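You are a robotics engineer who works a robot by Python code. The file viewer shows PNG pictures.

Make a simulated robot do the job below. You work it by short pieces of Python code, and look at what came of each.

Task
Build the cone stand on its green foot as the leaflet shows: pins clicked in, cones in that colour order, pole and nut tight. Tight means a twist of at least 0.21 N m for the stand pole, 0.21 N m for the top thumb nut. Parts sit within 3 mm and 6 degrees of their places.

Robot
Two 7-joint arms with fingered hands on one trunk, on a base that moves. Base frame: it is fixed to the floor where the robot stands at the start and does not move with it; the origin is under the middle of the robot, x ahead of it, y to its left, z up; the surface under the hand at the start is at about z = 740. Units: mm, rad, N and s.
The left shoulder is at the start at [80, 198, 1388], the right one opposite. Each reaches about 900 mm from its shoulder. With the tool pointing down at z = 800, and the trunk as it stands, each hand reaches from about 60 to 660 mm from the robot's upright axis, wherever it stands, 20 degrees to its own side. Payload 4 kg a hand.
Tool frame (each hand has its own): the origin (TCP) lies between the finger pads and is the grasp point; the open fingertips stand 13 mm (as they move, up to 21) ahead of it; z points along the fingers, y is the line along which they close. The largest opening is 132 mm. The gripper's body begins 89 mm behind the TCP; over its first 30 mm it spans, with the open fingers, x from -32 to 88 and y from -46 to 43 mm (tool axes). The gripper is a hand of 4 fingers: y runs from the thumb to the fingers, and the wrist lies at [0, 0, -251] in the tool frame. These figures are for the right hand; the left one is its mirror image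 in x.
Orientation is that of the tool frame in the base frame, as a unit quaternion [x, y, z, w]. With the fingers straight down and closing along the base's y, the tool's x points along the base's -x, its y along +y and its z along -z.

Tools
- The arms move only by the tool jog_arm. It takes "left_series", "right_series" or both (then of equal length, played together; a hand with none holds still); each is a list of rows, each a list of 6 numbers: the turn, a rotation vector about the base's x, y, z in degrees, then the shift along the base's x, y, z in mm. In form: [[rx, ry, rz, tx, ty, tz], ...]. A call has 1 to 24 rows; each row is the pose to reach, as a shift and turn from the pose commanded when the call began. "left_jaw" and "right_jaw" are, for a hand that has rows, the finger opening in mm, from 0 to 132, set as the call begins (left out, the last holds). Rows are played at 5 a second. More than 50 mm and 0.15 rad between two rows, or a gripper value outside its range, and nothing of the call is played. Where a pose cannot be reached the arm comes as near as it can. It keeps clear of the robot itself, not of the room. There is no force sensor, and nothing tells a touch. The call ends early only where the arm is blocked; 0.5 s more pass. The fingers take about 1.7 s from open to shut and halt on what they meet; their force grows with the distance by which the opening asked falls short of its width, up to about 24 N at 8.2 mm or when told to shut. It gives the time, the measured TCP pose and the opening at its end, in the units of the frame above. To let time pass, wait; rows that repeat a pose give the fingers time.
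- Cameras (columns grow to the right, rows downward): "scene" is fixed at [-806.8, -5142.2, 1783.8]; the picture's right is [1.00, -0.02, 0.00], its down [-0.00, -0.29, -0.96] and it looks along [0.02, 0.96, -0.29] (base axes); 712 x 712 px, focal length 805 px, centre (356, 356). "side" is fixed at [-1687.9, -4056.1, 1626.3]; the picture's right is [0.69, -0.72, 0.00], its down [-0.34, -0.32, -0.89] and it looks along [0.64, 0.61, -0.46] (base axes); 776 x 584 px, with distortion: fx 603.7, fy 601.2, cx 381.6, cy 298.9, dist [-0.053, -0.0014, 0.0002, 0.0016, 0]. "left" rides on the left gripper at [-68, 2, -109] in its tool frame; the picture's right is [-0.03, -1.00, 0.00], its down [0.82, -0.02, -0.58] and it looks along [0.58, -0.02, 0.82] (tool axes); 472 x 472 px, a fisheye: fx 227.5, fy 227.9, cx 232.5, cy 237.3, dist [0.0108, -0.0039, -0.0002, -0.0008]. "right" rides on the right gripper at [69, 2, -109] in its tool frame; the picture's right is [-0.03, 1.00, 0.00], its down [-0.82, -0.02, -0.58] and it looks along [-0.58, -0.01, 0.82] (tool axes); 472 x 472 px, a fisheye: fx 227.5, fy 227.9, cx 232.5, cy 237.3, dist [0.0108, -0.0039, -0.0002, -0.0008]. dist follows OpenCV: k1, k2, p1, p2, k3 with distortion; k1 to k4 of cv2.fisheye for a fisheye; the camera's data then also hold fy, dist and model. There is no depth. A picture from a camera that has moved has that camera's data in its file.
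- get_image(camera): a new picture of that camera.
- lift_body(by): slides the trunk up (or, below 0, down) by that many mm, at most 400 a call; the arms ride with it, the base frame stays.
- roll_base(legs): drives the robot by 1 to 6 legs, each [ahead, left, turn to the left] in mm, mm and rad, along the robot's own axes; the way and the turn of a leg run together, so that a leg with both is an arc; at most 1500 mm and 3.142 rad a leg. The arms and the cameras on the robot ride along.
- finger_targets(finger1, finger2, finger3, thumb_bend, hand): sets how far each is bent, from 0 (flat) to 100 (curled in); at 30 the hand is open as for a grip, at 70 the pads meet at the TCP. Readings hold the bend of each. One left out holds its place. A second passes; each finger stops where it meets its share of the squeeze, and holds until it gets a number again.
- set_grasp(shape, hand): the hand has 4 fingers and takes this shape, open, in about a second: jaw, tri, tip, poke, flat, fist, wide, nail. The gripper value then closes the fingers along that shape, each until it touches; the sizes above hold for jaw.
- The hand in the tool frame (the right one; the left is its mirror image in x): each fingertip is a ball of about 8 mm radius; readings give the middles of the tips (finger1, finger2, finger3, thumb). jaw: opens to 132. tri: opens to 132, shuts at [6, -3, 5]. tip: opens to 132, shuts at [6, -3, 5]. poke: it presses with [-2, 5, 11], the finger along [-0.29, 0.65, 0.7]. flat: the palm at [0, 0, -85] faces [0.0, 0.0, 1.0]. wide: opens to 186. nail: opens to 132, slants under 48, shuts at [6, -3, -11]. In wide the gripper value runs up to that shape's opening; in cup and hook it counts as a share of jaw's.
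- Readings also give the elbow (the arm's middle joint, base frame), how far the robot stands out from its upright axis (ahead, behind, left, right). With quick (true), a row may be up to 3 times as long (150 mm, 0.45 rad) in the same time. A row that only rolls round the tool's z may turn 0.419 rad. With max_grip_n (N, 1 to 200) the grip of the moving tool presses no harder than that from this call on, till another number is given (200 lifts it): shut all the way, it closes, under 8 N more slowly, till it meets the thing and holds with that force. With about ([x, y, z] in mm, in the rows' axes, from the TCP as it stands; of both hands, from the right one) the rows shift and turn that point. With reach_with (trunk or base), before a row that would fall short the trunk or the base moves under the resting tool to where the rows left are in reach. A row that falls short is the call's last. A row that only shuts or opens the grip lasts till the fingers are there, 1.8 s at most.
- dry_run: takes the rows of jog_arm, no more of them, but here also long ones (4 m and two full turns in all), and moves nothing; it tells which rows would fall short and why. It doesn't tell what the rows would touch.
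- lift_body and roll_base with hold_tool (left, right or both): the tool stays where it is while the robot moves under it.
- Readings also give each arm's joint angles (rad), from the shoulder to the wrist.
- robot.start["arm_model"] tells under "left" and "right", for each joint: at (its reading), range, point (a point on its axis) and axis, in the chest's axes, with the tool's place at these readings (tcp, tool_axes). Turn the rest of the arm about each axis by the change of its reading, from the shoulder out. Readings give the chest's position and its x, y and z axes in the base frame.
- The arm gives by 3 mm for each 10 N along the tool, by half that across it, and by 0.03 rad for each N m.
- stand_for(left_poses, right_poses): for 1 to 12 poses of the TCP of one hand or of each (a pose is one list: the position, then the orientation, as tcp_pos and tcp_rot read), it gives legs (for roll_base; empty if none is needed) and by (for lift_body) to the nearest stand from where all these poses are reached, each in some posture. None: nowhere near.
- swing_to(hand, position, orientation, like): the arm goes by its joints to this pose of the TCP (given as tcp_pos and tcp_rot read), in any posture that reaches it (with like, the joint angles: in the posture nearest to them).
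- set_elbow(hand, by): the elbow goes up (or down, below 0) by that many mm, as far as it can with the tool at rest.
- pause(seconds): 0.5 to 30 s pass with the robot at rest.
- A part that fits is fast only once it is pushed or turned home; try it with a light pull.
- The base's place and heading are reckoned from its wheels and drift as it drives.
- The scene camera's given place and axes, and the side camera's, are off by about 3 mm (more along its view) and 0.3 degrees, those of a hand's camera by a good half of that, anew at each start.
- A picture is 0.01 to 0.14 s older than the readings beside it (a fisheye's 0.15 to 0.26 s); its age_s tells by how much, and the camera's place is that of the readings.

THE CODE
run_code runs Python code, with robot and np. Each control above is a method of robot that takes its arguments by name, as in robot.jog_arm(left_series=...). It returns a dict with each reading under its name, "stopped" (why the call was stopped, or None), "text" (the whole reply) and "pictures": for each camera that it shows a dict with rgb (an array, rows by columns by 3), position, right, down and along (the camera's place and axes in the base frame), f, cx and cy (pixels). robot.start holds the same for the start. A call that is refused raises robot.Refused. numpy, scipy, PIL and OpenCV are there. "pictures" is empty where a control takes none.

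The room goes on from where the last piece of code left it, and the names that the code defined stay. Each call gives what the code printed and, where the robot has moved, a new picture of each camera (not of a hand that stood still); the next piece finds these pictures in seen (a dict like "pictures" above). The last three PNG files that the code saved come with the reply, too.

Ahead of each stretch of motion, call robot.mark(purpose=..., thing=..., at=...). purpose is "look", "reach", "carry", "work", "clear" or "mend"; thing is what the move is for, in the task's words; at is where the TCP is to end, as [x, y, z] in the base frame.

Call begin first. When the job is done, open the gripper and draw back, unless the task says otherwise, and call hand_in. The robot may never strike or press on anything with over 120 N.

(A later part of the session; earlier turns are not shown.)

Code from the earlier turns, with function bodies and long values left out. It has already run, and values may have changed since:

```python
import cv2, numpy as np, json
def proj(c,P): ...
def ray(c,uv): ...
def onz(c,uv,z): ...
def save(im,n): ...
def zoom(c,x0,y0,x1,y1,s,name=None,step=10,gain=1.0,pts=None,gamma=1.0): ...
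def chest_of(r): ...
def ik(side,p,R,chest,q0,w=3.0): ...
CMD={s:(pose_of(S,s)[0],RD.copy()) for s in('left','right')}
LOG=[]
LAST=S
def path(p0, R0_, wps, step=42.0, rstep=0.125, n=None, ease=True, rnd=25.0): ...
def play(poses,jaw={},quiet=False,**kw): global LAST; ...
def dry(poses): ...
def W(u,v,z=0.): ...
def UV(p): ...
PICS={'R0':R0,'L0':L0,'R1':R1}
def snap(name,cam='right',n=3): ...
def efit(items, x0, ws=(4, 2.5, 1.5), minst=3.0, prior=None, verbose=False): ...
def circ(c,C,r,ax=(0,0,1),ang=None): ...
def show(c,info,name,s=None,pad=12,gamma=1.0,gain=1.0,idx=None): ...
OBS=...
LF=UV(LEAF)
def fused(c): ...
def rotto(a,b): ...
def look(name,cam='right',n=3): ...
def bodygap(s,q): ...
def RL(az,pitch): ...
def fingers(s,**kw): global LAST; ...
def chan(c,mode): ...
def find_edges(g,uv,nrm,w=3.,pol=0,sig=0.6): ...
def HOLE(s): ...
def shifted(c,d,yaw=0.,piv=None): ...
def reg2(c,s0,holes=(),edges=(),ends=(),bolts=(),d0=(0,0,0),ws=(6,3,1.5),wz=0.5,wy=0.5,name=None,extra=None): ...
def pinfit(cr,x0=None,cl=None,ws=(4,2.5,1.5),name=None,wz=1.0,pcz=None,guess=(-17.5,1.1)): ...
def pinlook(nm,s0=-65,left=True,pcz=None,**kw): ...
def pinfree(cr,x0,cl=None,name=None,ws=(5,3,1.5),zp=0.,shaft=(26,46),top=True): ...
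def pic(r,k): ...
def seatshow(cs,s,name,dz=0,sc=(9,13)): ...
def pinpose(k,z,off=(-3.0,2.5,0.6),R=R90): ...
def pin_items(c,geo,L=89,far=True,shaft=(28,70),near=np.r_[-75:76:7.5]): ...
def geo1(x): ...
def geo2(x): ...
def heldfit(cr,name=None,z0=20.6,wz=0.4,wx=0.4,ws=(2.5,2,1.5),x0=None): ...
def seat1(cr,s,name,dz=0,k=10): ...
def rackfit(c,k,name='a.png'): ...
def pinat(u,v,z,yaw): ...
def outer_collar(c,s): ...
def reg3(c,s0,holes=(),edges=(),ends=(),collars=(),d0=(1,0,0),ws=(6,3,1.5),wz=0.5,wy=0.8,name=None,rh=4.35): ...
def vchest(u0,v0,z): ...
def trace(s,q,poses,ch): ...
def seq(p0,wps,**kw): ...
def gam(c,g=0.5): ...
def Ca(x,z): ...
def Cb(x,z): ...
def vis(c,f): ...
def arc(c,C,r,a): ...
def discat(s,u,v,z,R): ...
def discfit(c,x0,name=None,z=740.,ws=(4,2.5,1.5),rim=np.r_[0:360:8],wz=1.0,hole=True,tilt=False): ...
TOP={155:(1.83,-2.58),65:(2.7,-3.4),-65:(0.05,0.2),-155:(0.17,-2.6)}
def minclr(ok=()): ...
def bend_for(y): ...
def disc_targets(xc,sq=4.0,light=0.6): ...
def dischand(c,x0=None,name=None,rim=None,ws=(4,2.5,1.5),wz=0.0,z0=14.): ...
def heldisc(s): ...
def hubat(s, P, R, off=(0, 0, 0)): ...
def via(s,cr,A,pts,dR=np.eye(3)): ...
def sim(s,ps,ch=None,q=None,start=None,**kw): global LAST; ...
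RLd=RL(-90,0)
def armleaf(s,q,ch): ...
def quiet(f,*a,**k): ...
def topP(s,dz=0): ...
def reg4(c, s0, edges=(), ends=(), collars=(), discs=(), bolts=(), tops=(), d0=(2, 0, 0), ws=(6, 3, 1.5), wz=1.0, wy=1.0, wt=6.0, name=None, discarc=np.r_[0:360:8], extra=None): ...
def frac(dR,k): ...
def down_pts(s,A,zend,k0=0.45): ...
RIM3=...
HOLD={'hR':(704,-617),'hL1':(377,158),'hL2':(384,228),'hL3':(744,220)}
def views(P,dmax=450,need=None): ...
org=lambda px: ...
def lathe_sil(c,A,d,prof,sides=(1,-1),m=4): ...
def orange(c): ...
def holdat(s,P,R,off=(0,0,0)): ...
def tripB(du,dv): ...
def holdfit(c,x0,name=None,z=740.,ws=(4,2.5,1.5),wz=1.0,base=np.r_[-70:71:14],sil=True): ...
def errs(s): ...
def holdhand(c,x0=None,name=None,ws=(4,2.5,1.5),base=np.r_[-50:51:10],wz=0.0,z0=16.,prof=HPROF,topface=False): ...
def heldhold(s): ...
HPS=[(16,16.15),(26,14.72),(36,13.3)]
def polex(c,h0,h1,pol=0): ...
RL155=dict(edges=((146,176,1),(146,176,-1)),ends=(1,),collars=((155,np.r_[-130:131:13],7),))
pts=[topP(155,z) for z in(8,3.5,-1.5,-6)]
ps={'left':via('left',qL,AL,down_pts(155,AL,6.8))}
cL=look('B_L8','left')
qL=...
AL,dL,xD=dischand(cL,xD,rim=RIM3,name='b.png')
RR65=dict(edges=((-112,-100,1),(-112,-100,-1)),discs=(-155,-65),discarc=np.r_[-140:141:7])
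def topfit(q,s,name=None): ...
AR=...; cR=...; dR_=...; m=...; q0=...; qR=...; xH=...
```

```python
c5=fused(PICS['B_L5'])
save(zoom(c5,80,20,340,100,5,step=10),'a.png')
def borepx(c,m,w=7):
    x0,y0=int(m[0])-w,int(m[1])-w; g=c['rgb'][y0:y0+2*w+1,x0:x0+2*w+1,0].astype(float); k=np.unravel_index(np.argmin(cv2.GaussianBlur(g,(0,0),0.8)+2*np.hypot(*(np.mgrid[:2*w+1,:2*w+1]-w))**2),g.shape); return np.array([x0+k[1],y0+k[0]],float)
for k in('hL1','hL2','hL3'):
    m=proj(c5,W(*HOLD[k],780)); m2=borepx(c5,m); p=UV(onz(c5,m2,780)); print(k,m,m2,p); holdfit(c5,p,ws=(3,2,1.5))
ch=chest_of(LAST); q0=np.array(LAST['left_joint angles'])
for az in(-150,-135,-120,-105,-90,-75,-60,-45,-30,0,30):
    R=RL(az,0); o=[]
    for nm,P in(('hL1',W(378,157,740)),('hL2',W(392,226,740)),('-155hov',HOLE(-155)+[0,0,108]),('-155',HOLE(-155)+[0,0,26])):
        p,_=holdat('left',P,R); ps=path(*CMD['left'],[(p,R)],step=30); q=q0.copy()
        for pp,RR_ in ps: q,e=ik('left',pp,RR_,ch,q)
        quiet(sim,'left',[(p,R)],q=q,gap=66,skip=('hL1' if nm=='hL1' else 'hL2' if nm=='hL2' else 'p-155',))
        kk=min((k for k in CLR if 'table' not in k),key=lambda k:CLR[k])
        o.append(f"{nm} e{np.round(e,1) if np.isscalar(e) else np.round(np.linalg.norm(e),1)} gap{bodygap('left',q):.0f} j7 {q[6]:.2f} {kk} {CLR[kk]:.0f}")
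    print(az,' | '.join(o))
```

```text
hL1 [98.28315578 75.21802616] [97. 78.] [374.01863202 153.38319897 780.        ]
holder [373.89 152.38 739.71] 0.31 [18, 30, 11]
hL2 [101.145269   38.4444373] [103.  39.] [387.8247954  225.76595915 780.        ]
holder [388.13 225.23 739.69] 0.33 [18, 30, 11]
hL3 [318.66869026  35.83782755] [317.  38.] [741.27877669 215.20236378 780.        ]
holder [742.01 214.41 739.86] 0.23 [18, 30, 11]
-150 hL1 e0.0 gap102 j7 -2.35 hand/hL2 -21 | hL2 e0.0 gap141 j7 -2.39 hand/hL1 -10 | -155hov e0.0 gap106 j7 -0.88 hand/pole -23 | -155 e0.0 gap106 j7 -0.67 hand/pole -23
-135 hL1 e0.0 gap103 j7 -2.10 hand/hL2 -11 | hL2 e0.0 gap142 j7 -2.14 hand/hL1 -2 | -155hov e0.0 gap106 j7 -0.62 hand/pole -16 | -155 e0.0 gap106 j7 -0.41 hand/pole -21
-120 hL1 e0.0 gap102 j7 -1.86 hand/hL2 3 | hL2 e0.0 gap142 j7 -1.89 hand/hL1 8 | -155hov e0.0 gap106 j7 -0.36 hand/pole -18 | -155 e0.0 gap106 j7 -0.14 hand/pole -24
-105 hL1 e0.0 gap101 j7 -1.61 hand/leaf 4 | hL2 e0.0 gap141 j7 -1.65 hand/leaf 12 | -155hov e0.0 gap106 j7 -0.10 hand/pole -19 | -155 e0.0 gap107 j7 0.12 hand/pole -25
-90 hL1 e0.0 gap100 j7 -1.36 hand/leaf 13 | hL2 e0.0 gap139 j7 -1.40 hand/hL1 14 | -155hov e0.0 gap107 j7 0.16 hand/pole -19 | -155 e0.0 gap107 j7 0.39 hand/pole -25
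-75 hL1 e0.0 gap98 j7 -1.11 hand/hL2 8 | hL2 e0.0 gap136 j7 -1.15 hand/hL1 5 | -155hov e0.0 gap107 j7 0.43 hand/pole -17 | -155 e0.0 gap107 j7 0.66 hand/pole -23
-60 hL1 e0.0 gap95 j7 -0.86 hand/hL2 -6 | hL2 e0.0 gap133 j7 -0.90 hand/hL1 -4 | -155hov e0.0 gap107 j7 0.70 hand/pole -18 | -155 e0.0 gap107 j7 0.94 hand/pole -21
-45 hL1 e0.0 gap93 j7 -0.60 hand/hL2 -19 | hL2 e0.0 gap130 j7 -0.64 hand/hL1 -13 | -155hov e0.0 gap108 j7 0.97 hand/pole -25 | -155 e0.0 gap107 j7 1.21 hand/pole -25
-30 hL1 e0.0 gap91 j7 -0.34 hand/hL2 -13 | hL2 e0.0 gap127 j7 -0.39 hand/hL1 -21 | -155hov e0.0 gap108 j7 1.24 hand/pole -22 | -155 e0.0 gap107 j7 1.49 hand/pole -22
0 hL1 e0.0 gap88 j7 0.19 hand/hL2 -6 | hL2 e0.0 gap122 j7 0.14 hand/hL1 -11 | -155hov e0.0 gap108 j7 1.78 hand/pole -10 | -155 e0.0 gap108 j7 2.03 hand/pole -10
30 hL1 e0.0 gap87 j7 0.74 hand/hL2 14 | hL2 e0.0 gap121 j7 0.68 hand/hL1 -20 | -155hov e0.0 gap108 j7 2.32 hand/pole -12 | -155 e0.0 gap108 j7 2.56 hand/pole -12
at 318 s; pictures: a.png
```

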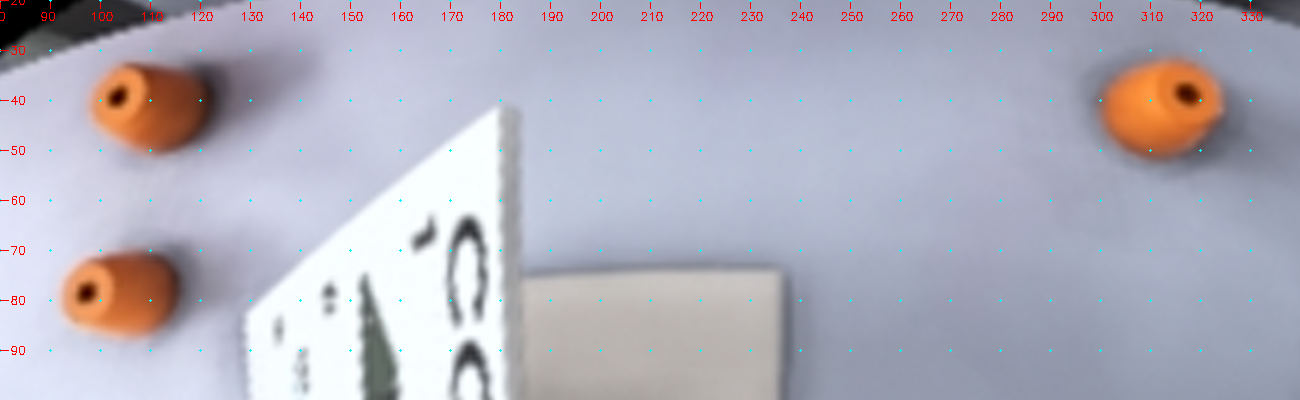

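```python
HOLD.update(hL1=(373.9,152.4),hL2=(388.1,225.2),hL3=(742,214.4))
for k in('hL1','hL2','hL3'): OBS[k]=(*HOLD[k],740,782,17.5)
print(np.round(LF) if not isinstance(LF,dict) else LF)
def probe(s,p,R,q0=None,ch=None,skip=(),gap=66,held=None,st=None,ign=('table',),k=2):
    ch=ch or chest_of(LAST); q=np.array(LAST[s+'_joint angles'] if q0 is None else q0)
    for pp,R_ in path(*(st or CMD[s]),[(p,R)],step=30): q,e=ik(s,pp,R_,ch,q)
    quiet(sim,s,[(p,R)],ch=ch,q=q,start=(p,R),gap=gap,skip=skip,held=held)
    ks=sorted((k_ for k_ in CLR if not any(i in k_ for i in ign)),key=lambda k_:CLR[k_])[:k]
    return f"e{np.linalg.norm(e):.0f} g{bodygap(s,q):.0f} j6 {q[5]:.2f} j7 {q[6]:.2f} "+' '.join(f"{k_} {CLR[k_]:.0f}" for k_ in ks)
for az in(-120,-105,-90,-75,-60,-45,-30,0,30,60,90):
    R=RL(az,0); o=[]
    for nm,P,sk in(('hL1',W(*HOLD['hL1'],740),'hL1'),('hL2',W(*HOLD['hL2'],740),'hL2'),('-155',HOLE(-155)+[0,0,26],'p-155')):
        p,_=holdat('left',P,R); o.append(nm+' '+probe('left',p,R,skip=(sk,)))
    print(az,' | '.join(o))
```

```text
[[ 580.  128. 1005.]
 [ 587. -286. 1005.]
 [ 435. -287.  744.]
 [ 427.  135.  745.]]
-120 hL1 e0 g98 j6 1.66 j7 -1.86 hand/leaf 9 hand/hL2 12 | hL2 e0 g139 j6 1.55 j7 -1.90 hand/hL1 48 hand/leaf 48 | -155 e0 g106 j6 1.96 j7 -0.14 hand/disc-155 9 hand/disc-65 10
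-105 hL1 e0 g97 j6 1.66 j7 -1.61 hand/leaf 6 hand/hL2 26 | hL2 e0 g138 j6 1.56 j7 -1.66 hand/hL1 58 hand/leaf 62 | -155 e0 g107 j6 1.97 j7 0.12 hand/disc-155 9 hand/disc-65 15
-90 hL1 e0 g96 j6 1.67 j7 -1.36 hand/leaf 11 hand/hL2 18 | hL2 e0 g136 j6 1.57 j7 -1.41 hand/hL1 54 hand/leaf 77 | -155 e0 g107 j6 1.98 j7 0.39 hand/disc-155 9 hand/disc-65 23
-75 hL1 e0 g94 j6 1.67 j7 -1.11 hand/hL2 5 hand/leaf 22 | hL2 e0 g134 j6 1.58 j7 -1.16 hand/hL1 42 hand/leaf 91 | -155 e0 g107 j6 1.98 j7 0.66 hand/disc-155 9 hand/disc-65 13
-60 hL1 e0 g92 j6 1.68 j7 -0.86 hand/hL2 -10 hand/leaf 33 | hL2 e0 g131 j6 1.59 j7 -0.91 hand/hL1 29 hand/leaf 94 | -155 e0 g107 j6 1.98 j7 0.94 hand/disc-155 9 hand/disc-65 9
-45 hL1 e0 g89 j6 1.69 j7 -0.60 hand/hL2 -16 hand/leaf 43 | hL2 e0 g128 j6 1.60 j7 -0.65 hand/hL1 16 hand/leaf 83 | -155 e0 g107 j6 1.98 j7 1.21 hand/p-65 6 hand/disc-155 9
-30 hL1 e0 g87 j6 1.69 j7 -0.34 hand/hL2 -4 hand/leaf 53 | hL2 e0 g125 j6 1.61 j7 -0.40 hand/hL1 3 hand/leaf 72 | -155 e0 g107 j6 1.98 j7 1.49 hand/p-65 2 hand/disc-155 9
0 hL1 e0 g84 j6 1.70 j7 0.19 hand/hL2 -1 hand/leaf 48 | hL2 e0 g120 j6 1.63 j7 0.13 hand/hL1 -4 hand/leaf 48 | -155 e0 g108 j6 1.98 j7 2.03 hand/disc-155 9 hand/disc-65 13
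30 hL1 e0 g84 j6 1.70 j7 0.74 hand/hL2 22 hand/leaf 27 | hL2 e0 g118 j6 1.64 j7 0.67 hand/hL1 -16 hand/leaf 36 | -155 e0 g108 j6 1.97 j7 2.56 hand/disc-155 9 hand/disc-65 20
60 hL1 e0 g87 j6 1.71 j7 1.29 hand/leaf 10 hand/hL2 48 | hL2 e0 g120 j6 1.65 j7 1.22 hand/hL1 12 hand/leaf 27 | -155 e13 g108 j6 2.02 j7 3.00 hand/disc-155 9 hand/disc-65 37
90 hL1 e0 g93 j6 1.71 j7 1.84 hand/leaf 4 hand/hL2 54 | hL2 e0 g126 j6 1.64 j7 1.77 hand/hL1 18 hand/leaf 38 | -155 e97 g111 j6 2.51 j7 3.00 hand/disc-155 9 arm/pole 31
at 318 s; pictures: none, as the robot has not moved
```

```python
def pad(ps):
    n=max(len(v) for v in ps.values()); return {s:list(v)+[v[-1]]*(n-len(v)) for s,v in ps.items()}
pl,Rl=CMD['left']
gl=holdat('left',W(*HOLD['hL2'],740),RLd,(-5,3,1))
psl=path(*CMD['left'],[(pl+[0,0,100],Rl),(W(345,0,915),RLd),(gl[0]+[0,0,95],RLd),(gl[0]+[0,0,22],RLd)],step=42)
psr=via('right',qR,AR,down_pts(-65,AR,24.5,k0=0.3))
ps=pad({'left':psl,'right':psr})
q,g=sim('left',psl,gap=66,skip=('disc155','p155')); ok=g>3 and minclr(('table',))>8
print(np.round([UV(p) for p,R in psl]).tolist())
t=dry(ps); print(t[:30],ok)
if ok and t.startswith('every row'):
    robot.mark(purpose='carry',thing='orange holder down the inner right pin; left hand to the next holder',at=psr[-1][0].tolist())
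    r=play(ps)
    cR=look('B_R9','right'); cL=fused(snap('h2_L1','left',3))
    qR=reg4(cR,-65,edges=((-112,-100,1),(-112,-100,-1)),discs=(-155,),bolts=((1,1),(-1,1)),d0=(0,0,0),name='a.png'); AR,dR_,xH=holdhand(qR,xH,prof=HPS)
    print('right',np.round(UV(AR-HOLE(-65)),2),np.round(np.degrees(UV(dR_)[:2]),2))
    p=UV(onz(cL,borepx(cL,proj(cL,W(*HOLD['hL2'],780)),10),780)); xh=holdfit(cL,p,'b.png',base=np.r_[-50:51:10])
```

```text
left body gap [23, 23, 11, -3, 5, 9, 18, 29, 43, 62, 82, 104, 115, 122]
rows 14 clear: [('hand/hL2', 10, 13), ('hand/table', 26, 13), ('hand/disc65', 57, 0), ('hand/hL1', 58, 13), ('hand/leaf', 67, 9), ('hand/p65', 75, 0)]
qmin [-0.08 -0.72  0.23  0.96  2.29  1.67 -1.62  0.01] qmax [ 0.96  0.2   0.64  2.    2.64  2.32 -0.55  0.03] end [ 0.96  0.2   0.23  0.96  2.64  1.67 -1.46  0.01]
[[330.0, -123.0, 833.0], [330.0, -123.0, 874.0], [332.0, -108.0, 909.0], [337.0, -67.0, 912.0], [342.0, -26.0, 914.0], [347.0, 15.0, 911.0], [353.0, 55.0, 901.0], [359.0, 94.0, 891.0], [365.0, 134.0, 881.0], [371.0, 174.0, 871.0], [377.0, 214.0, 861.0], [382.0, 246.0, 839.0], [382.0, 248.0, 798.0], [382.0, 248.0, 779.0]]
every row is in reach
left fin False
at 318 s; pictures: scene, side
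```

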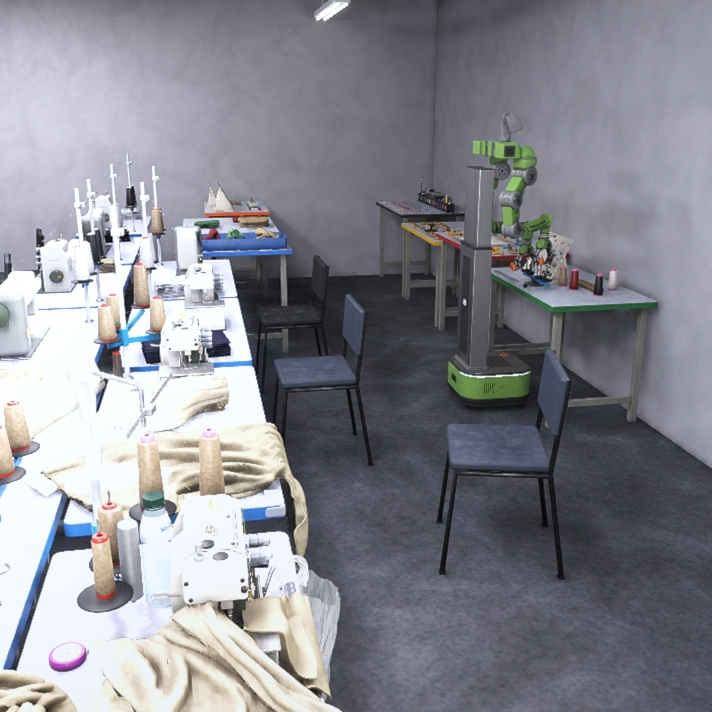

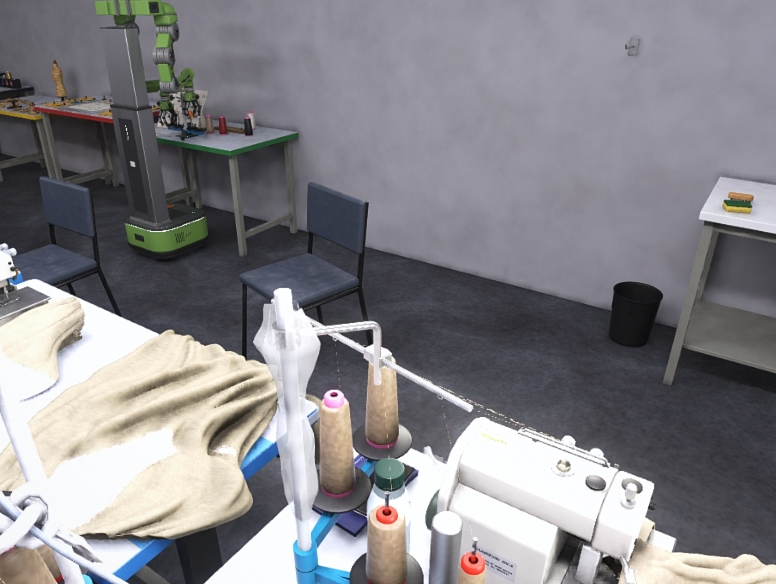

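```python
psl=path(*CMD['left'],[(pl+[0,0,96],Rl),(W(385,-85,905),RLd),(W(385,60,880),RLd),(gl[0]+[0,0,85],RLd),(gl[0]+[0,0,22],RLd)],step=42,rnd=18)
ps=pad({'left':psl,'right':psr})
q,g=sim('left',psl,gap=66,skip=('disc155',)); ok=g>8 and minclr(('table','p155'))>8
print(np.round([UV(p) for p,R in psl]).tolist())
t=dry(ps); print(t[:30],ok)
if ok and t.startswith('every row'):
    robot.mark(purpose='carry',thing='orange holder down the inner right pin; left hand to the next holder',at=psr[-1][0].tolist())
    r=play(ps)
    cR=look('B_R9','right'); cL=fused(snap('h2_L1','left',3))
    qR=reg4(cR,-65,edges=((-112,-100,1),(-112,-100,-1)),discs=(-155,),bolts=((1,1),(-1,1)),d0=(0,0,0),name='a.png'); AR,dR_,xH=holdhand(qR,xH,prof=HPS)
    print('right',np.round(UV(AR-HOLE(-65)),2),np.round(np.degrees(UV(dR_)[:2]),2))
    p=UV(onz(cL,borepx(cL,proj(cL,W(*HOLD['hL2'],780)),10),780)); xh=holdfit(cL,p,'b.png',base=np.r_[-50:51:10])
```

```text
left body gap [23, 23, 18, 4, 16, 24, 32, 39, 47, 57, 70, 87, 105, 117, 123]
rows 15 clear: [('hand/hL2', 10, 14), ('hand/p155', 21, 0), ('hand/table', 26, 14), ('hand/leaf', 49, 10), ('hand/disc65', 56, 0), ('hand/hL1', 58, 14)]
qmin [-0.08 -0.68  0.21  0.97  2.29  1.67 -1.58  0.01] qmax [ 0.96  0.21  0.56  1.97  2.64  2.31 -0.55  0.03] end [ 0.96  0.21  0.21  0.97  2.64  1.67 -1.46  0.01]
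[[330.0, -123.0, 832.0], [330.0, -123.0, 871.0], [340.0, -117.0, 905.0], [372.0, -94.0, 905.0], [385.0, -60.0, 901.0], [385.0, -21.0, 894.0], [385.0, 18.0, 887.0], [385.0, 56.0, 881.0], [385.0, 95.0, 873.0], [384.0, 133.0, 865.0], [383.0, 172.0, 857.0], [383.0, 210.0, 850.0], [382.0, 245.0, 835.0], [382.0, 248.0, 797.0], [382.0, 248.0, 779.0]]
every row is in reach
left fin False
at 318 s; pictures: scene, side
```

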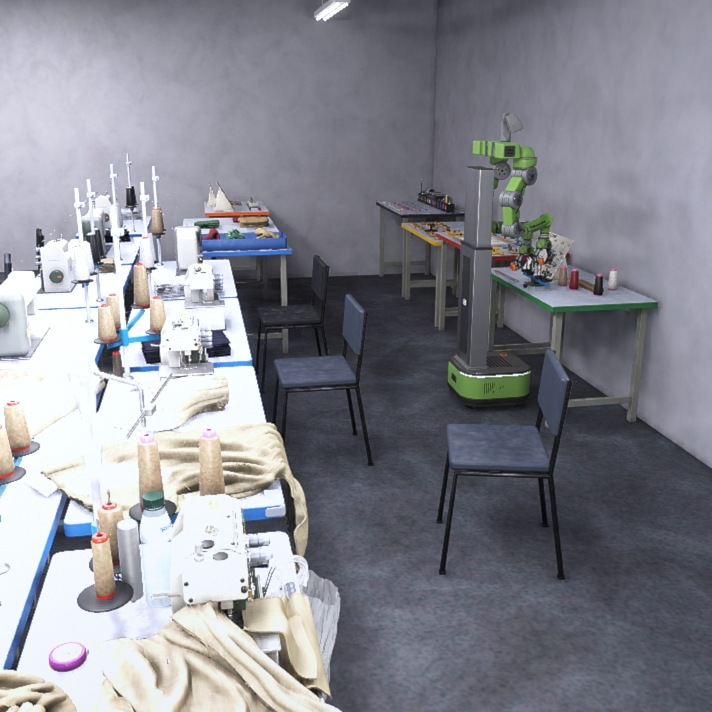

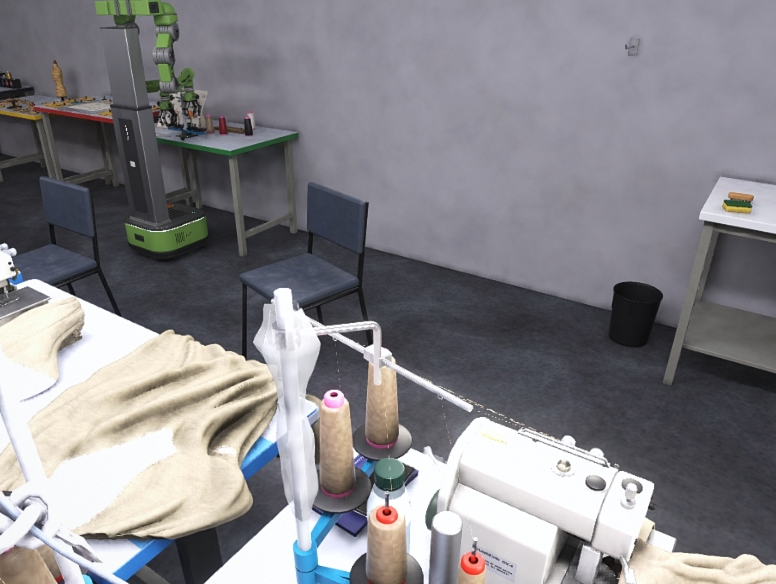

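```python
psl=path(*CMD['left'],[(pl+[0,0,26],Rl),(W(338,-70,845),RLd),(W(360,100,845),RLd),(gl[0]+[0,0,62],RLd),(gl[0]+[0,0,22],RLd)],step=40,rnd=12)
ps=pad({'left':psl,'right':psr})
q,g=sim('left',psl,gap=66); ok=g>8 and minclr(('table','disc155'))>8
print(np.round([UV(p) for p,R in psl]).tolist())
t=dry(ps); print(t[:30],ok)
if ok and t.startswith('every row'):
    robot.mark(purpose='carry',thing='orange holder down the inner right pin; left hand to the next holder',at=psr[-1][0].tolist())
    r=play(ps)
    cR=look('B_R9','right'); cL=fused(snap('h2_L1','left',3))
    qR=reg4(cR,-65,edges=((-112,-100,1),(-112,-100,-1)),discs=(-155,),bolts=((1,1),(-1,1)),d0=(0,0,0),name='a.png'); AR,dR_,xH=holdhand(qR,xH,prof=HPS)
    print('right',np.round(UV(AR-HOLE(-65)),2),np.round(np.degrees(UV(dR_)[:2]),2))
    p=UV(onz(cL,borepx(cL,proj(cL,W(*HOLD['hL2'],780)),10),780)); xh=holdfit(cL,p,'b.png',base=np.r_[-50:51:10])
```

```text
left body gap [21, 2, 14, 22, 30, 38, 48, 63, 81, 102, 120, 125]
rows 12 clear: [('hand/disc155', 0, 0), ('hand/hL2', 10, 11), ('hand/p155', 21, 0), ('hand/table', 26, 11), ('hand/hL1', 42, 8), ('hand/leaf', 48, 8)]
qmin [-0.08 -0.61  0.17  1.    2.44  1.68 -1.55  0.01] qmax [ 0.96  0.23  0.42  1.88  2.63  2.06 -0.56  0.02] end [ 0.96  0.23  0.17  1.    2.63  1.68 -1.47  0.01]
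[[331.0, -121.0, 832.0], [336.0, -85.0, 843.0], [341.0, -46.0, 845.0], [346.0, -6.0, 845.0], [351.0, 33.0, 845.0], [356.0, 72.0, 845.0], [362.0, 111.0, 843.0], [368.0, 150.0, 836.0], [373.0, 188.0, 829.0], [379.0, 227.0, 823.0], [382.0, 248.0, 797.0], [382.0, 248.0, 779.0]]
every row is in reach
left fin False
at 318 s; pictures: scene, side
```

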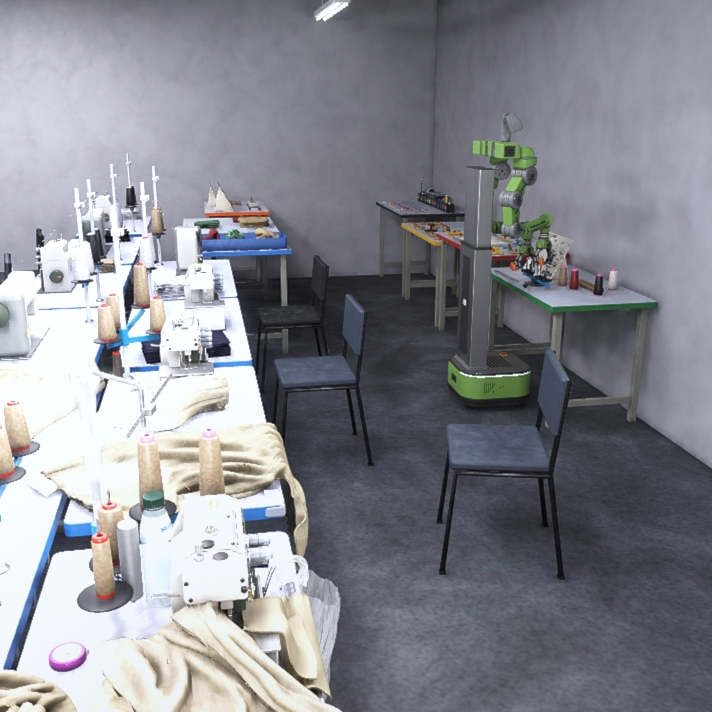

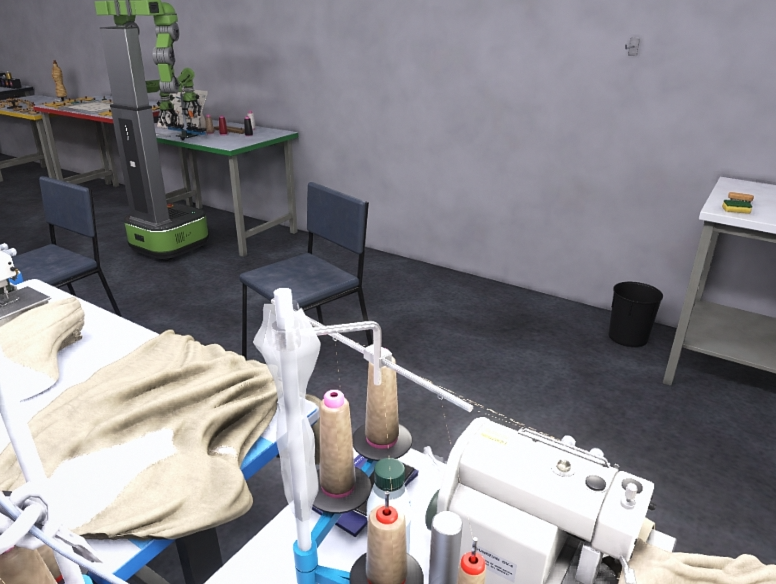

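```python
print([ (r['time'],round(bodygap('left',np.array(r['left_joint angles']))),round(bodygap('right',np.array(r['right_joint angles'])))) for r in LOG if min(bodygap('left',np.array(r['left_joint angles'])),bodygap('right',np.array(r['right_joint angles'])))<25 or r['stopped']])
for u,v,z in((350,-95,845),(365,-90,850),(375,-85,860),(380,-90,890)):
    psl=path(*CMD['left'],[(pl+[0,0,26],Rl),(W(u,v,z),RLd),(W(370,60,850),RLd),(gl[0]+[0,0,62],RLd),(gl[0]+[0,0,22],RLd)],step=40,rnd=12)
    fine=path(*CMD['left'],psl[:5],step=12,rnd=0)
    sim('left',fine,gap=40)
```

```text
[(0.8, 165, 1), (8.1, 17, 5), (10.9, 17, 5), (12.1, 18, 5), (14.7, 18, 189), (15.9, 18, 209), (17.2, 18, 209), (18.5, 18, 186), (21.3, 18, 10), (26.1, 18, 108), (27.3, 18, 108), (29.0, 18, 107), (29.5, 18, 107), (30.8, 18, 107), (32.3, 18, 107), (33.2, 18, 107), (36.4, 18, 51), (37.8, 18, 68), (38.8, 18, 65), (40.9, 18, 65), (43.1, 18, 60), (44.7, 18, 53), (49.3, 18, 53), (158.3, 112, 18), (159.8, 112, 17), (163.0, 112, 17), (164.2, 112, 17), (165.8, 112, 16), (166.8, 112, 16), (168.0, 112, 17), (169.3, 112, 16), (170.6, 112, 15), (172.1, 112, 17), (173.8, 112, 17), (174.6, 112, 18), (312.5, 25, 75), (314.7, 23, 75), (316.5, 23, 75), (317.7, 23, 76)]
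left body gap [22, 22, 16, 10, 6, 9, 14, 16, 20, 21, 24, 26, 28, 32, 32]
rows 15 clear: [('hand/disc155', -5, 0), ('hand/p155', 9, 0), ('hand/disc65', 52, 0), ('hand/table', 59, 0), ('hand/leaf', 66, 14), ('hand/p65', 72, 0)]
qmin [-0.08 -0.6   0.28  1.73  2.44  1.89 -1.18  0.  ] qmax [ 0.48 -0.47  0.41  1.87  2.54  2.07 -0.52  0.01] end [ 0.48 -0.47  0.41  1.73  2.44  2.07 -1.18  0.  ]
left body gap [22, 22, 17, 12, 9, 10, 15, 18, 21, 24, 25, 29, 29, 32, 33]
rows 15 clear: [('hand/disc155', -5, 0), ('hand/p155', 9, 0), ('hand/disc65', 52, 0), ('hand/table', 59, 0), ('hand/leaf', 63, 14), ('hand/p65', 72, 0)]
qmin [-0.08 -0.6   0.28  1.73  2.44  1.89 -1.16  0.  ] qmax [ 0.45 -0.47  0.42  1.87  2.54  2.08 -0.52  0.01] end [ 0.45 -0.47  0.42  1.73  2.44  2.08 -1.16  0.  ]
left body gap [22, 22, 18, 14, 10, 9, 12, 17, 20, 22, 25, 26, 28, 30, 31, 32]
rows 16 clear: [('hand/disc155', -5, 0), ('hand/p155', 9, 0), ('hand/disc65', 52, 0), ('hand/table', 59, 0), ('hand/leaf', 62, 15), ('hand/p65', 72, 0)]
qmin [-0.08 -0.59  0.28  1.74  2.42  1.89 -1.14  0.  ] qmax [ 0.43 -0.47  0.43  1.87  2.54  2.11 -0.52  0.01] end [ 0.43 -0.47  0.43  1.74  2.43  2.1  -1.14  0.  ]
left body gap [22, 22, 19, 16, 13, 10, 9, 9, 11, 15, 17, 20, 23, 24, 25]
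rows 15 clear: [('hand/disc155', -5, 0), ('hand/p155', 9, 0), ('hand/disc65', 52, 0), ('hand/table', 59, 0), ('hand/leaf', 68, 14), ('hand/p65', 72, 0)]
qmin [-0.08 -0.6   0.28  1.78  2.36  1.89 -1.08  0.  ] qmax [ 0.32 -0.51  0.48  1.88  2.54  2.22 -0.52  0.01] end [ 0.32 -0.51  0.47  1.78  2.38  2.17 -1.08  0.  ]
at 318 s; pictures: none, as the robot has not moved
```

```python
psl=[(pl+[0,0,12],Rl),(pl+W(2,5,26),Rl)]; psl+=path(*psl[-1],[(W(365,-86,850),RLd),(W(372,60,850),RLd),(gl[0]+[0,0,62],RLd),(gl[0]+[0,0,22],RLd)],step=40,rnd=8)
ps=pad({'left':psl,'right':psr})
q,g=sim('left',psl,gap=40); ok=g>6 and minclr(('table','disc155','hL2'))>7
print(np.round([UV(p) for p,R in psl]).tolist())
t=dry(ps); print(t[:30],ok)
if ok and t.startswith('every row'):
    robot.mark(purpose='carry',thing='orange holder down the inner right pin; left hand to the next holder',at=psr[-1][0].tolist())
    r=play(ps)
    cR=look('B_R9','right'); cL=fused(snap('h2_L1','left',3))
    qR=reg4(cR,-65,edges=((-112,-100,1),(-112,-100,-1)),discs=(-155,),bolts=((1,1),(-1,1)),d0=(0,0,0),name='a.png'); AR,dR_,xH=holdhand(qR,xH,prof=HPS)
    print('right',np.round(UV(AR-HOLE(-65)),2),np.round(np.degrees(UV(dR_)[:2]),2))
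    p=UV(onz(cL,borepx(cL,proj(cL,W(*HOLD['hL2'],780)),10),780)); xh=holdfit(cL,p,'b.png',base=np.r_[-50:51:10])
```

```text
left body gap [23, 19, 9, 18, 25, 32, 39, 47, 57, 70, 86, 104, 120, 125]
rows 14 clear: [('hand/disc155', -3, 0), ('hand/hL2', -3, 13), ('hand/p155', 9, 0), ('hand/table', 26, 13), ('hand/hL1', 35, 10), ('hand/leaf', 45, 10)]
qmin [-0.08 -0.6   0.17  1.    2.43  1.68 -1.54  0.01] qmax [ 0.96  0.23  0.43  1.88  2.63  2.09 -0.53  0.02] end [ 0.96  0.23  0.17  1.    2.63  1.68 -1.47  0.01]
[[330.0, -123.0, 822.0], [332.0, -118.0, 836.0], [347.0, -104.0, 842.0], [366.0, -74.0, 850.0], [367.0, -35.0, 850.0], [369.0, 3.0, 850.0], [371.0, 41.0, 850.0], [373.0, 79.0, 847.0], [375.0, 117.0, 841.0], [377.0, 154.0, 834.0], [379.0, 192.0, 828.0], [381.0, 230.0, 822.0], [382.0, 248.0, 796.0], [382.0, 248.0, 779.0]]
every row is in reach
left fin True
t 321.9 stopped None {}
left p [339.8 309.4 778.9] err [ 6.3 -1.  -0.1] rot err deg [ 0.03 -0.32 -0.02] gap 66.2 q [0.955, 0.22, 0.187, 0.991, 2.641, 1.672, -1.457] elbow [210.8, 44.2, 1120.3]
right p [ 395.  -320.2  824.7] err [2.2 0.6 2.8] rot err deg [ 0.04 -0.2  -0.02] gap 67.6 q [-0.52, -0.592, 0.475, 1.688, 2.538, 1.899, -0.093] elbow [162.2, -519.4, 1112.9]
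chest [107.9, -287.0, 1423.3] base [111.9, -289.1, 0.17]
reg right [0.13, 0.95, -0.25, 0.39, 0.01, 0.02] rms 0.24 [8, 41, 24]
holder in tool [-17.59, 1.56, 14.96, -1.05, -1.58] rms 0.36 [10, 20, 11, 11]
right [ 0.27 -0.05 25.86] [1.37 0.52]
holder [389.73 224.3  742.1 ] 0.38 [18, 29, 11]
at 322 s; pictures: scene, right, left, side, a.png, b.png
```

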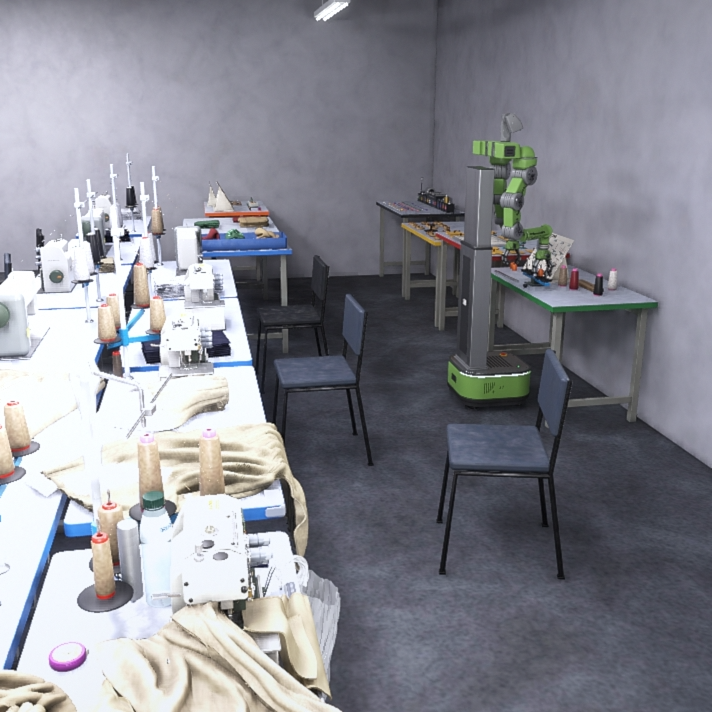

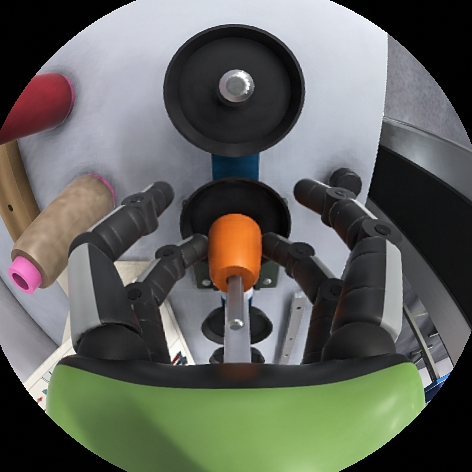

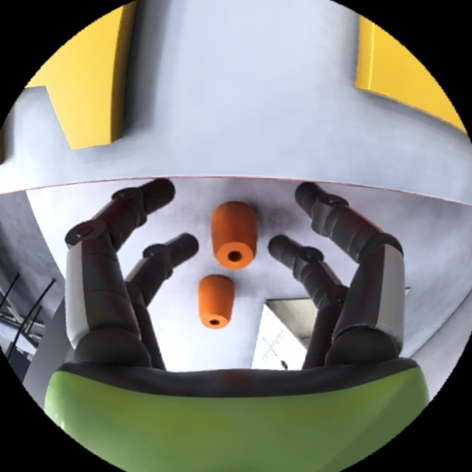

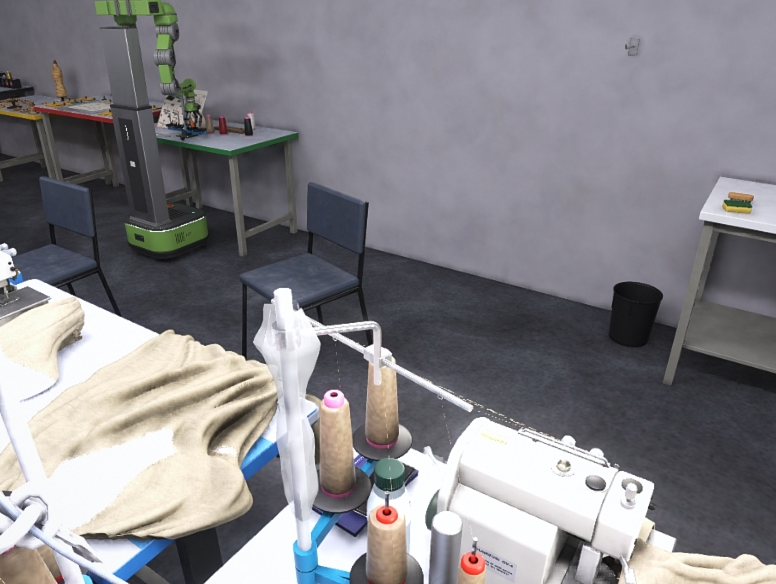

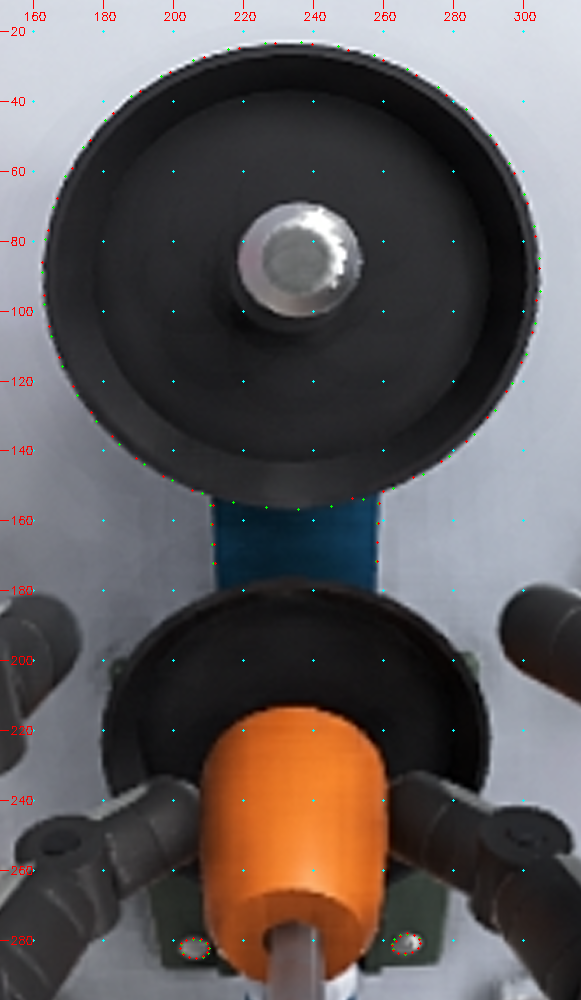

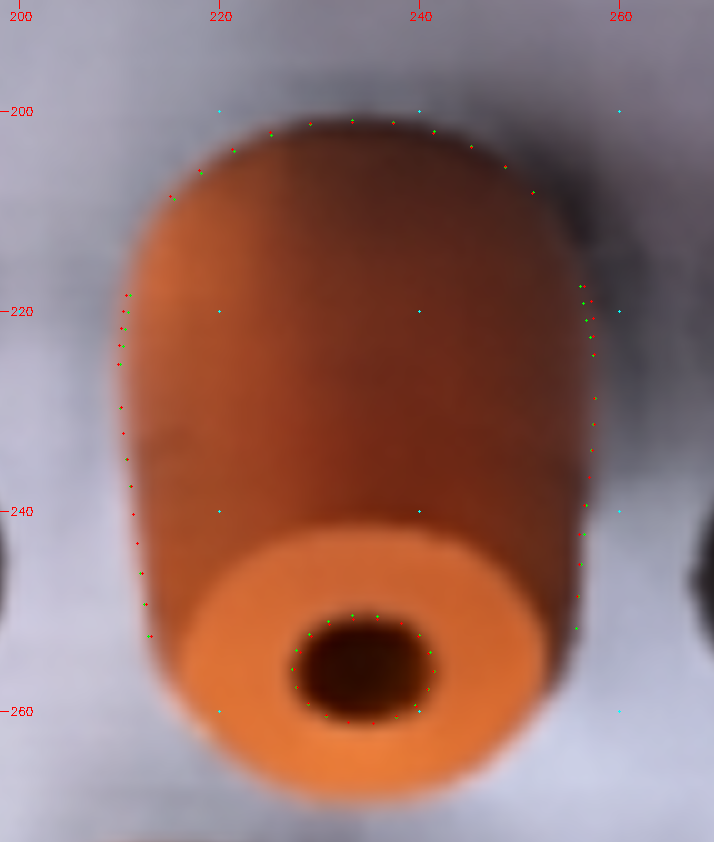

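```python
c1=fused(PICS['B_L1']); c5=fused(PICS['B_L5'])
save(np.vstack([zoom(c1,30,0,330,110,5,step=10,gamma=.8),zoom(c5,70,0,370,60,5,step=10,gamma=.8)]),'a.png')
save(zoom(cL,0,140,472,230,3.4,step=10),'b.png')
print(UV(cL['position']),UV(c1['position']),UV(c5['position']))
for z in(740,750,760,770): print(z,[np.round(UV(onz(cL,m,z)),1).tolist() for m in((60,185.3),(235,176.7),(400,190))])
```

```text
[385.76738601 313.04838636 887.56590996] [ 745.47627298  161.42553455 1158.33374623] [ 607.8975817    94.98871151 1166.47878218]
740 [[244.3, 258.2, 740.0], [389.7, 258.8, 740.0], [529.1, 259.8, 740.0]]
750 [[253.9, 261.9, 750.0], [389.4, 262.5, 750.0], [519.4, 263.5, 750.0]]
760 [[263.5, 265.6, 760.0], [389.2, 266.2, 760.0], [509.7, 267.1, 760.0]]
770 [[273.1, 269.3, 770.0], [388.9, 269.9, 770.0], [500.0, 270.7, 770.0]]
at 322 s; pictures: a.png, b.png
```

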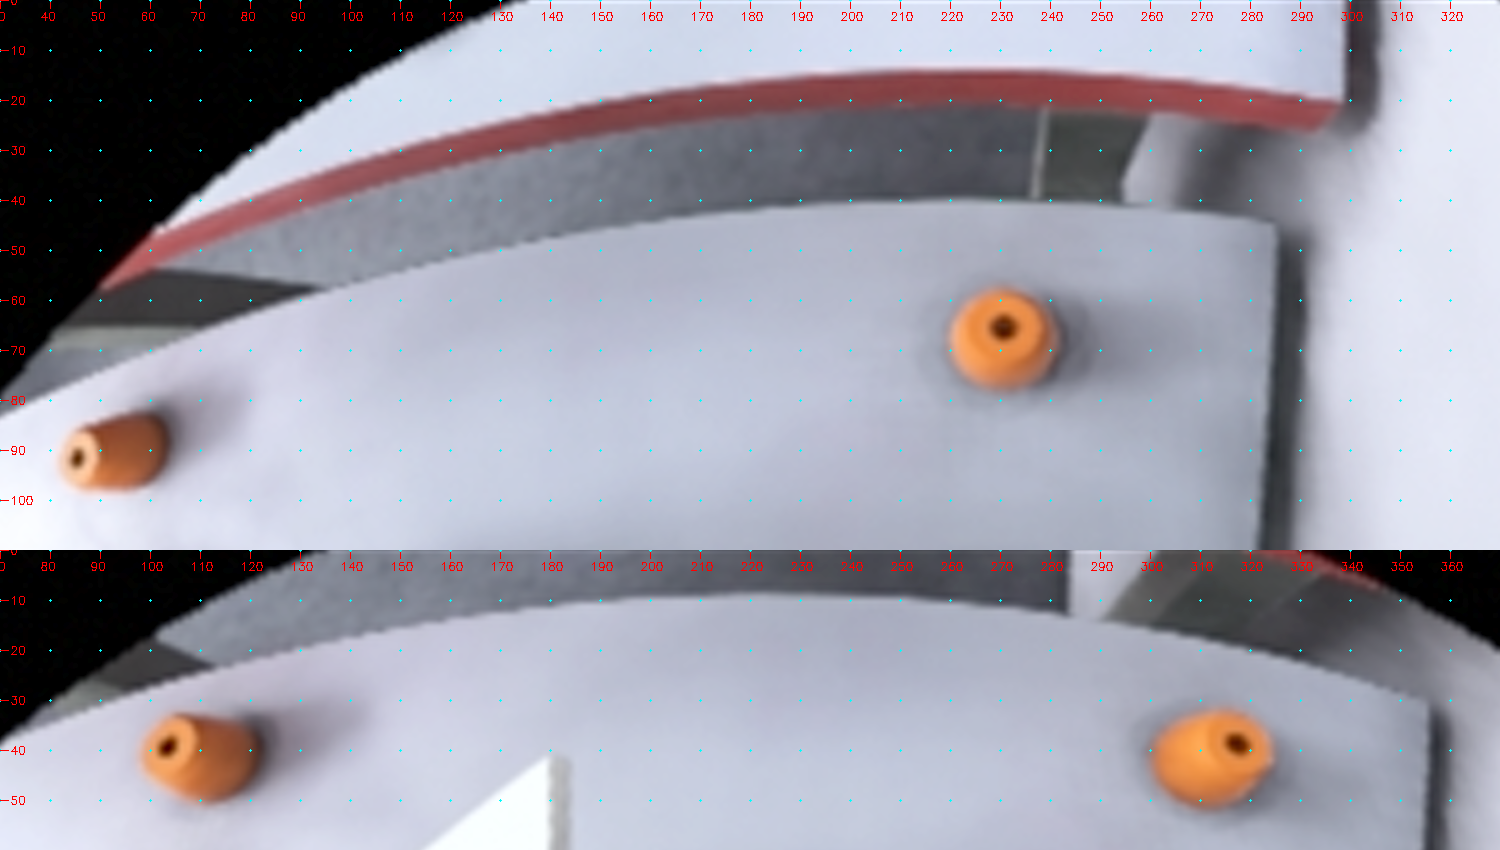

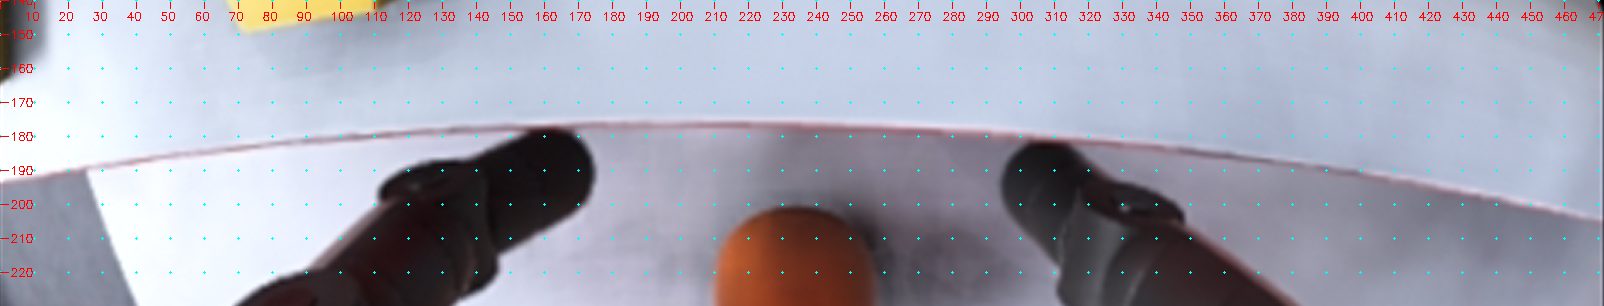

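```python
def edge_vz(obs):
    A=[];b=[]
    for c,m in obs:
        d=UV(ray(c,m)); p=UV(c['position']); A.append([d[2],-d[1]]); b.append(d[2]*p[1]-d[1]*p[2])
    return np.linalg.lstsq(np.array(A),np.array(b),rcond=None)[0]
for m1 in((230,13.8),(150,20),(70,41.5)):
    print(edge_vz([(c1,m1),(cL,(235,176.3))]), 'own edge',UV(onz(c1,(230,39.7),740)))
v_,z_=edge_vz([(c1,(230,13.8)),(cL,(235,176.3))])
d=UV(ray(c1,(230,21))); p=UV(c1['position']); print('band bottom',p+d*(v_-p[1])/d[1])
print('corner far',UV(onz(c1,(298.5,20.5),z_)))
for m in((72,149),(122,139),(357,87),(47,86)): print(m,np.round(UV(onz(cL,m,z_))),np.round(UV(onz(cL,m,z_+15))))
sc=robot.get_image(camera='scene')['pictures']['scene']; sd=robot.get_image(camera='side')['pictures']['side']
P=np.array([W(u,v_,z_) for u in range(200,850,50)])
save(np.hstack([zoom(sc,420,200,580,300,5.5,pts=proj(sc,P),step=0),zoom(sd,70,60,210,160,5.5,pts=proj(sd,P),step=0)]),'a.png')
print(np.round(UV(cL['tp']),1),[np.round(UV(cL['tp']+cL['tR']@np.array(t)),1).tolist() for t in LAST['left_fingertips']])
import re
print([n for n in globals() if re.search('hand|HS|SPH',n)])
```

```text
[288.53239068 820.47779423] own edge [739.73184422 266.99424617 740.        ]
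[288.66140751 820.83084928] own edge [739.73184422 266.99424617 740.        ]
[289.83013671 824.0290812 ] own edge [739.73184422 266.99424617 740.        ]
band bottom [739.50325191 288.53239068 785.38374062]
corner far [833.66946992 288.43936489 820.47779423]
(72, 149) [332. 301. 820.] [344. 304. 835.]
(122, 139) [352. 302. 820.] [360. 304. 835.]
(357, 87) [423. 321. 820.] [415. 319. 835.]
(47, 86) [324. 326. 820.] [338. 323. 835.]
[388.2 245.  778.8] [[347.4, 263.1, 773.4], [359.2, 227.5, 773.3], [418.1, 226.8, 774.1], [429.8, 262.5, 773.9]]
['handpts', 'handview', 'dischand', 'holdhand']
at 322 s; pictures: a.png
```

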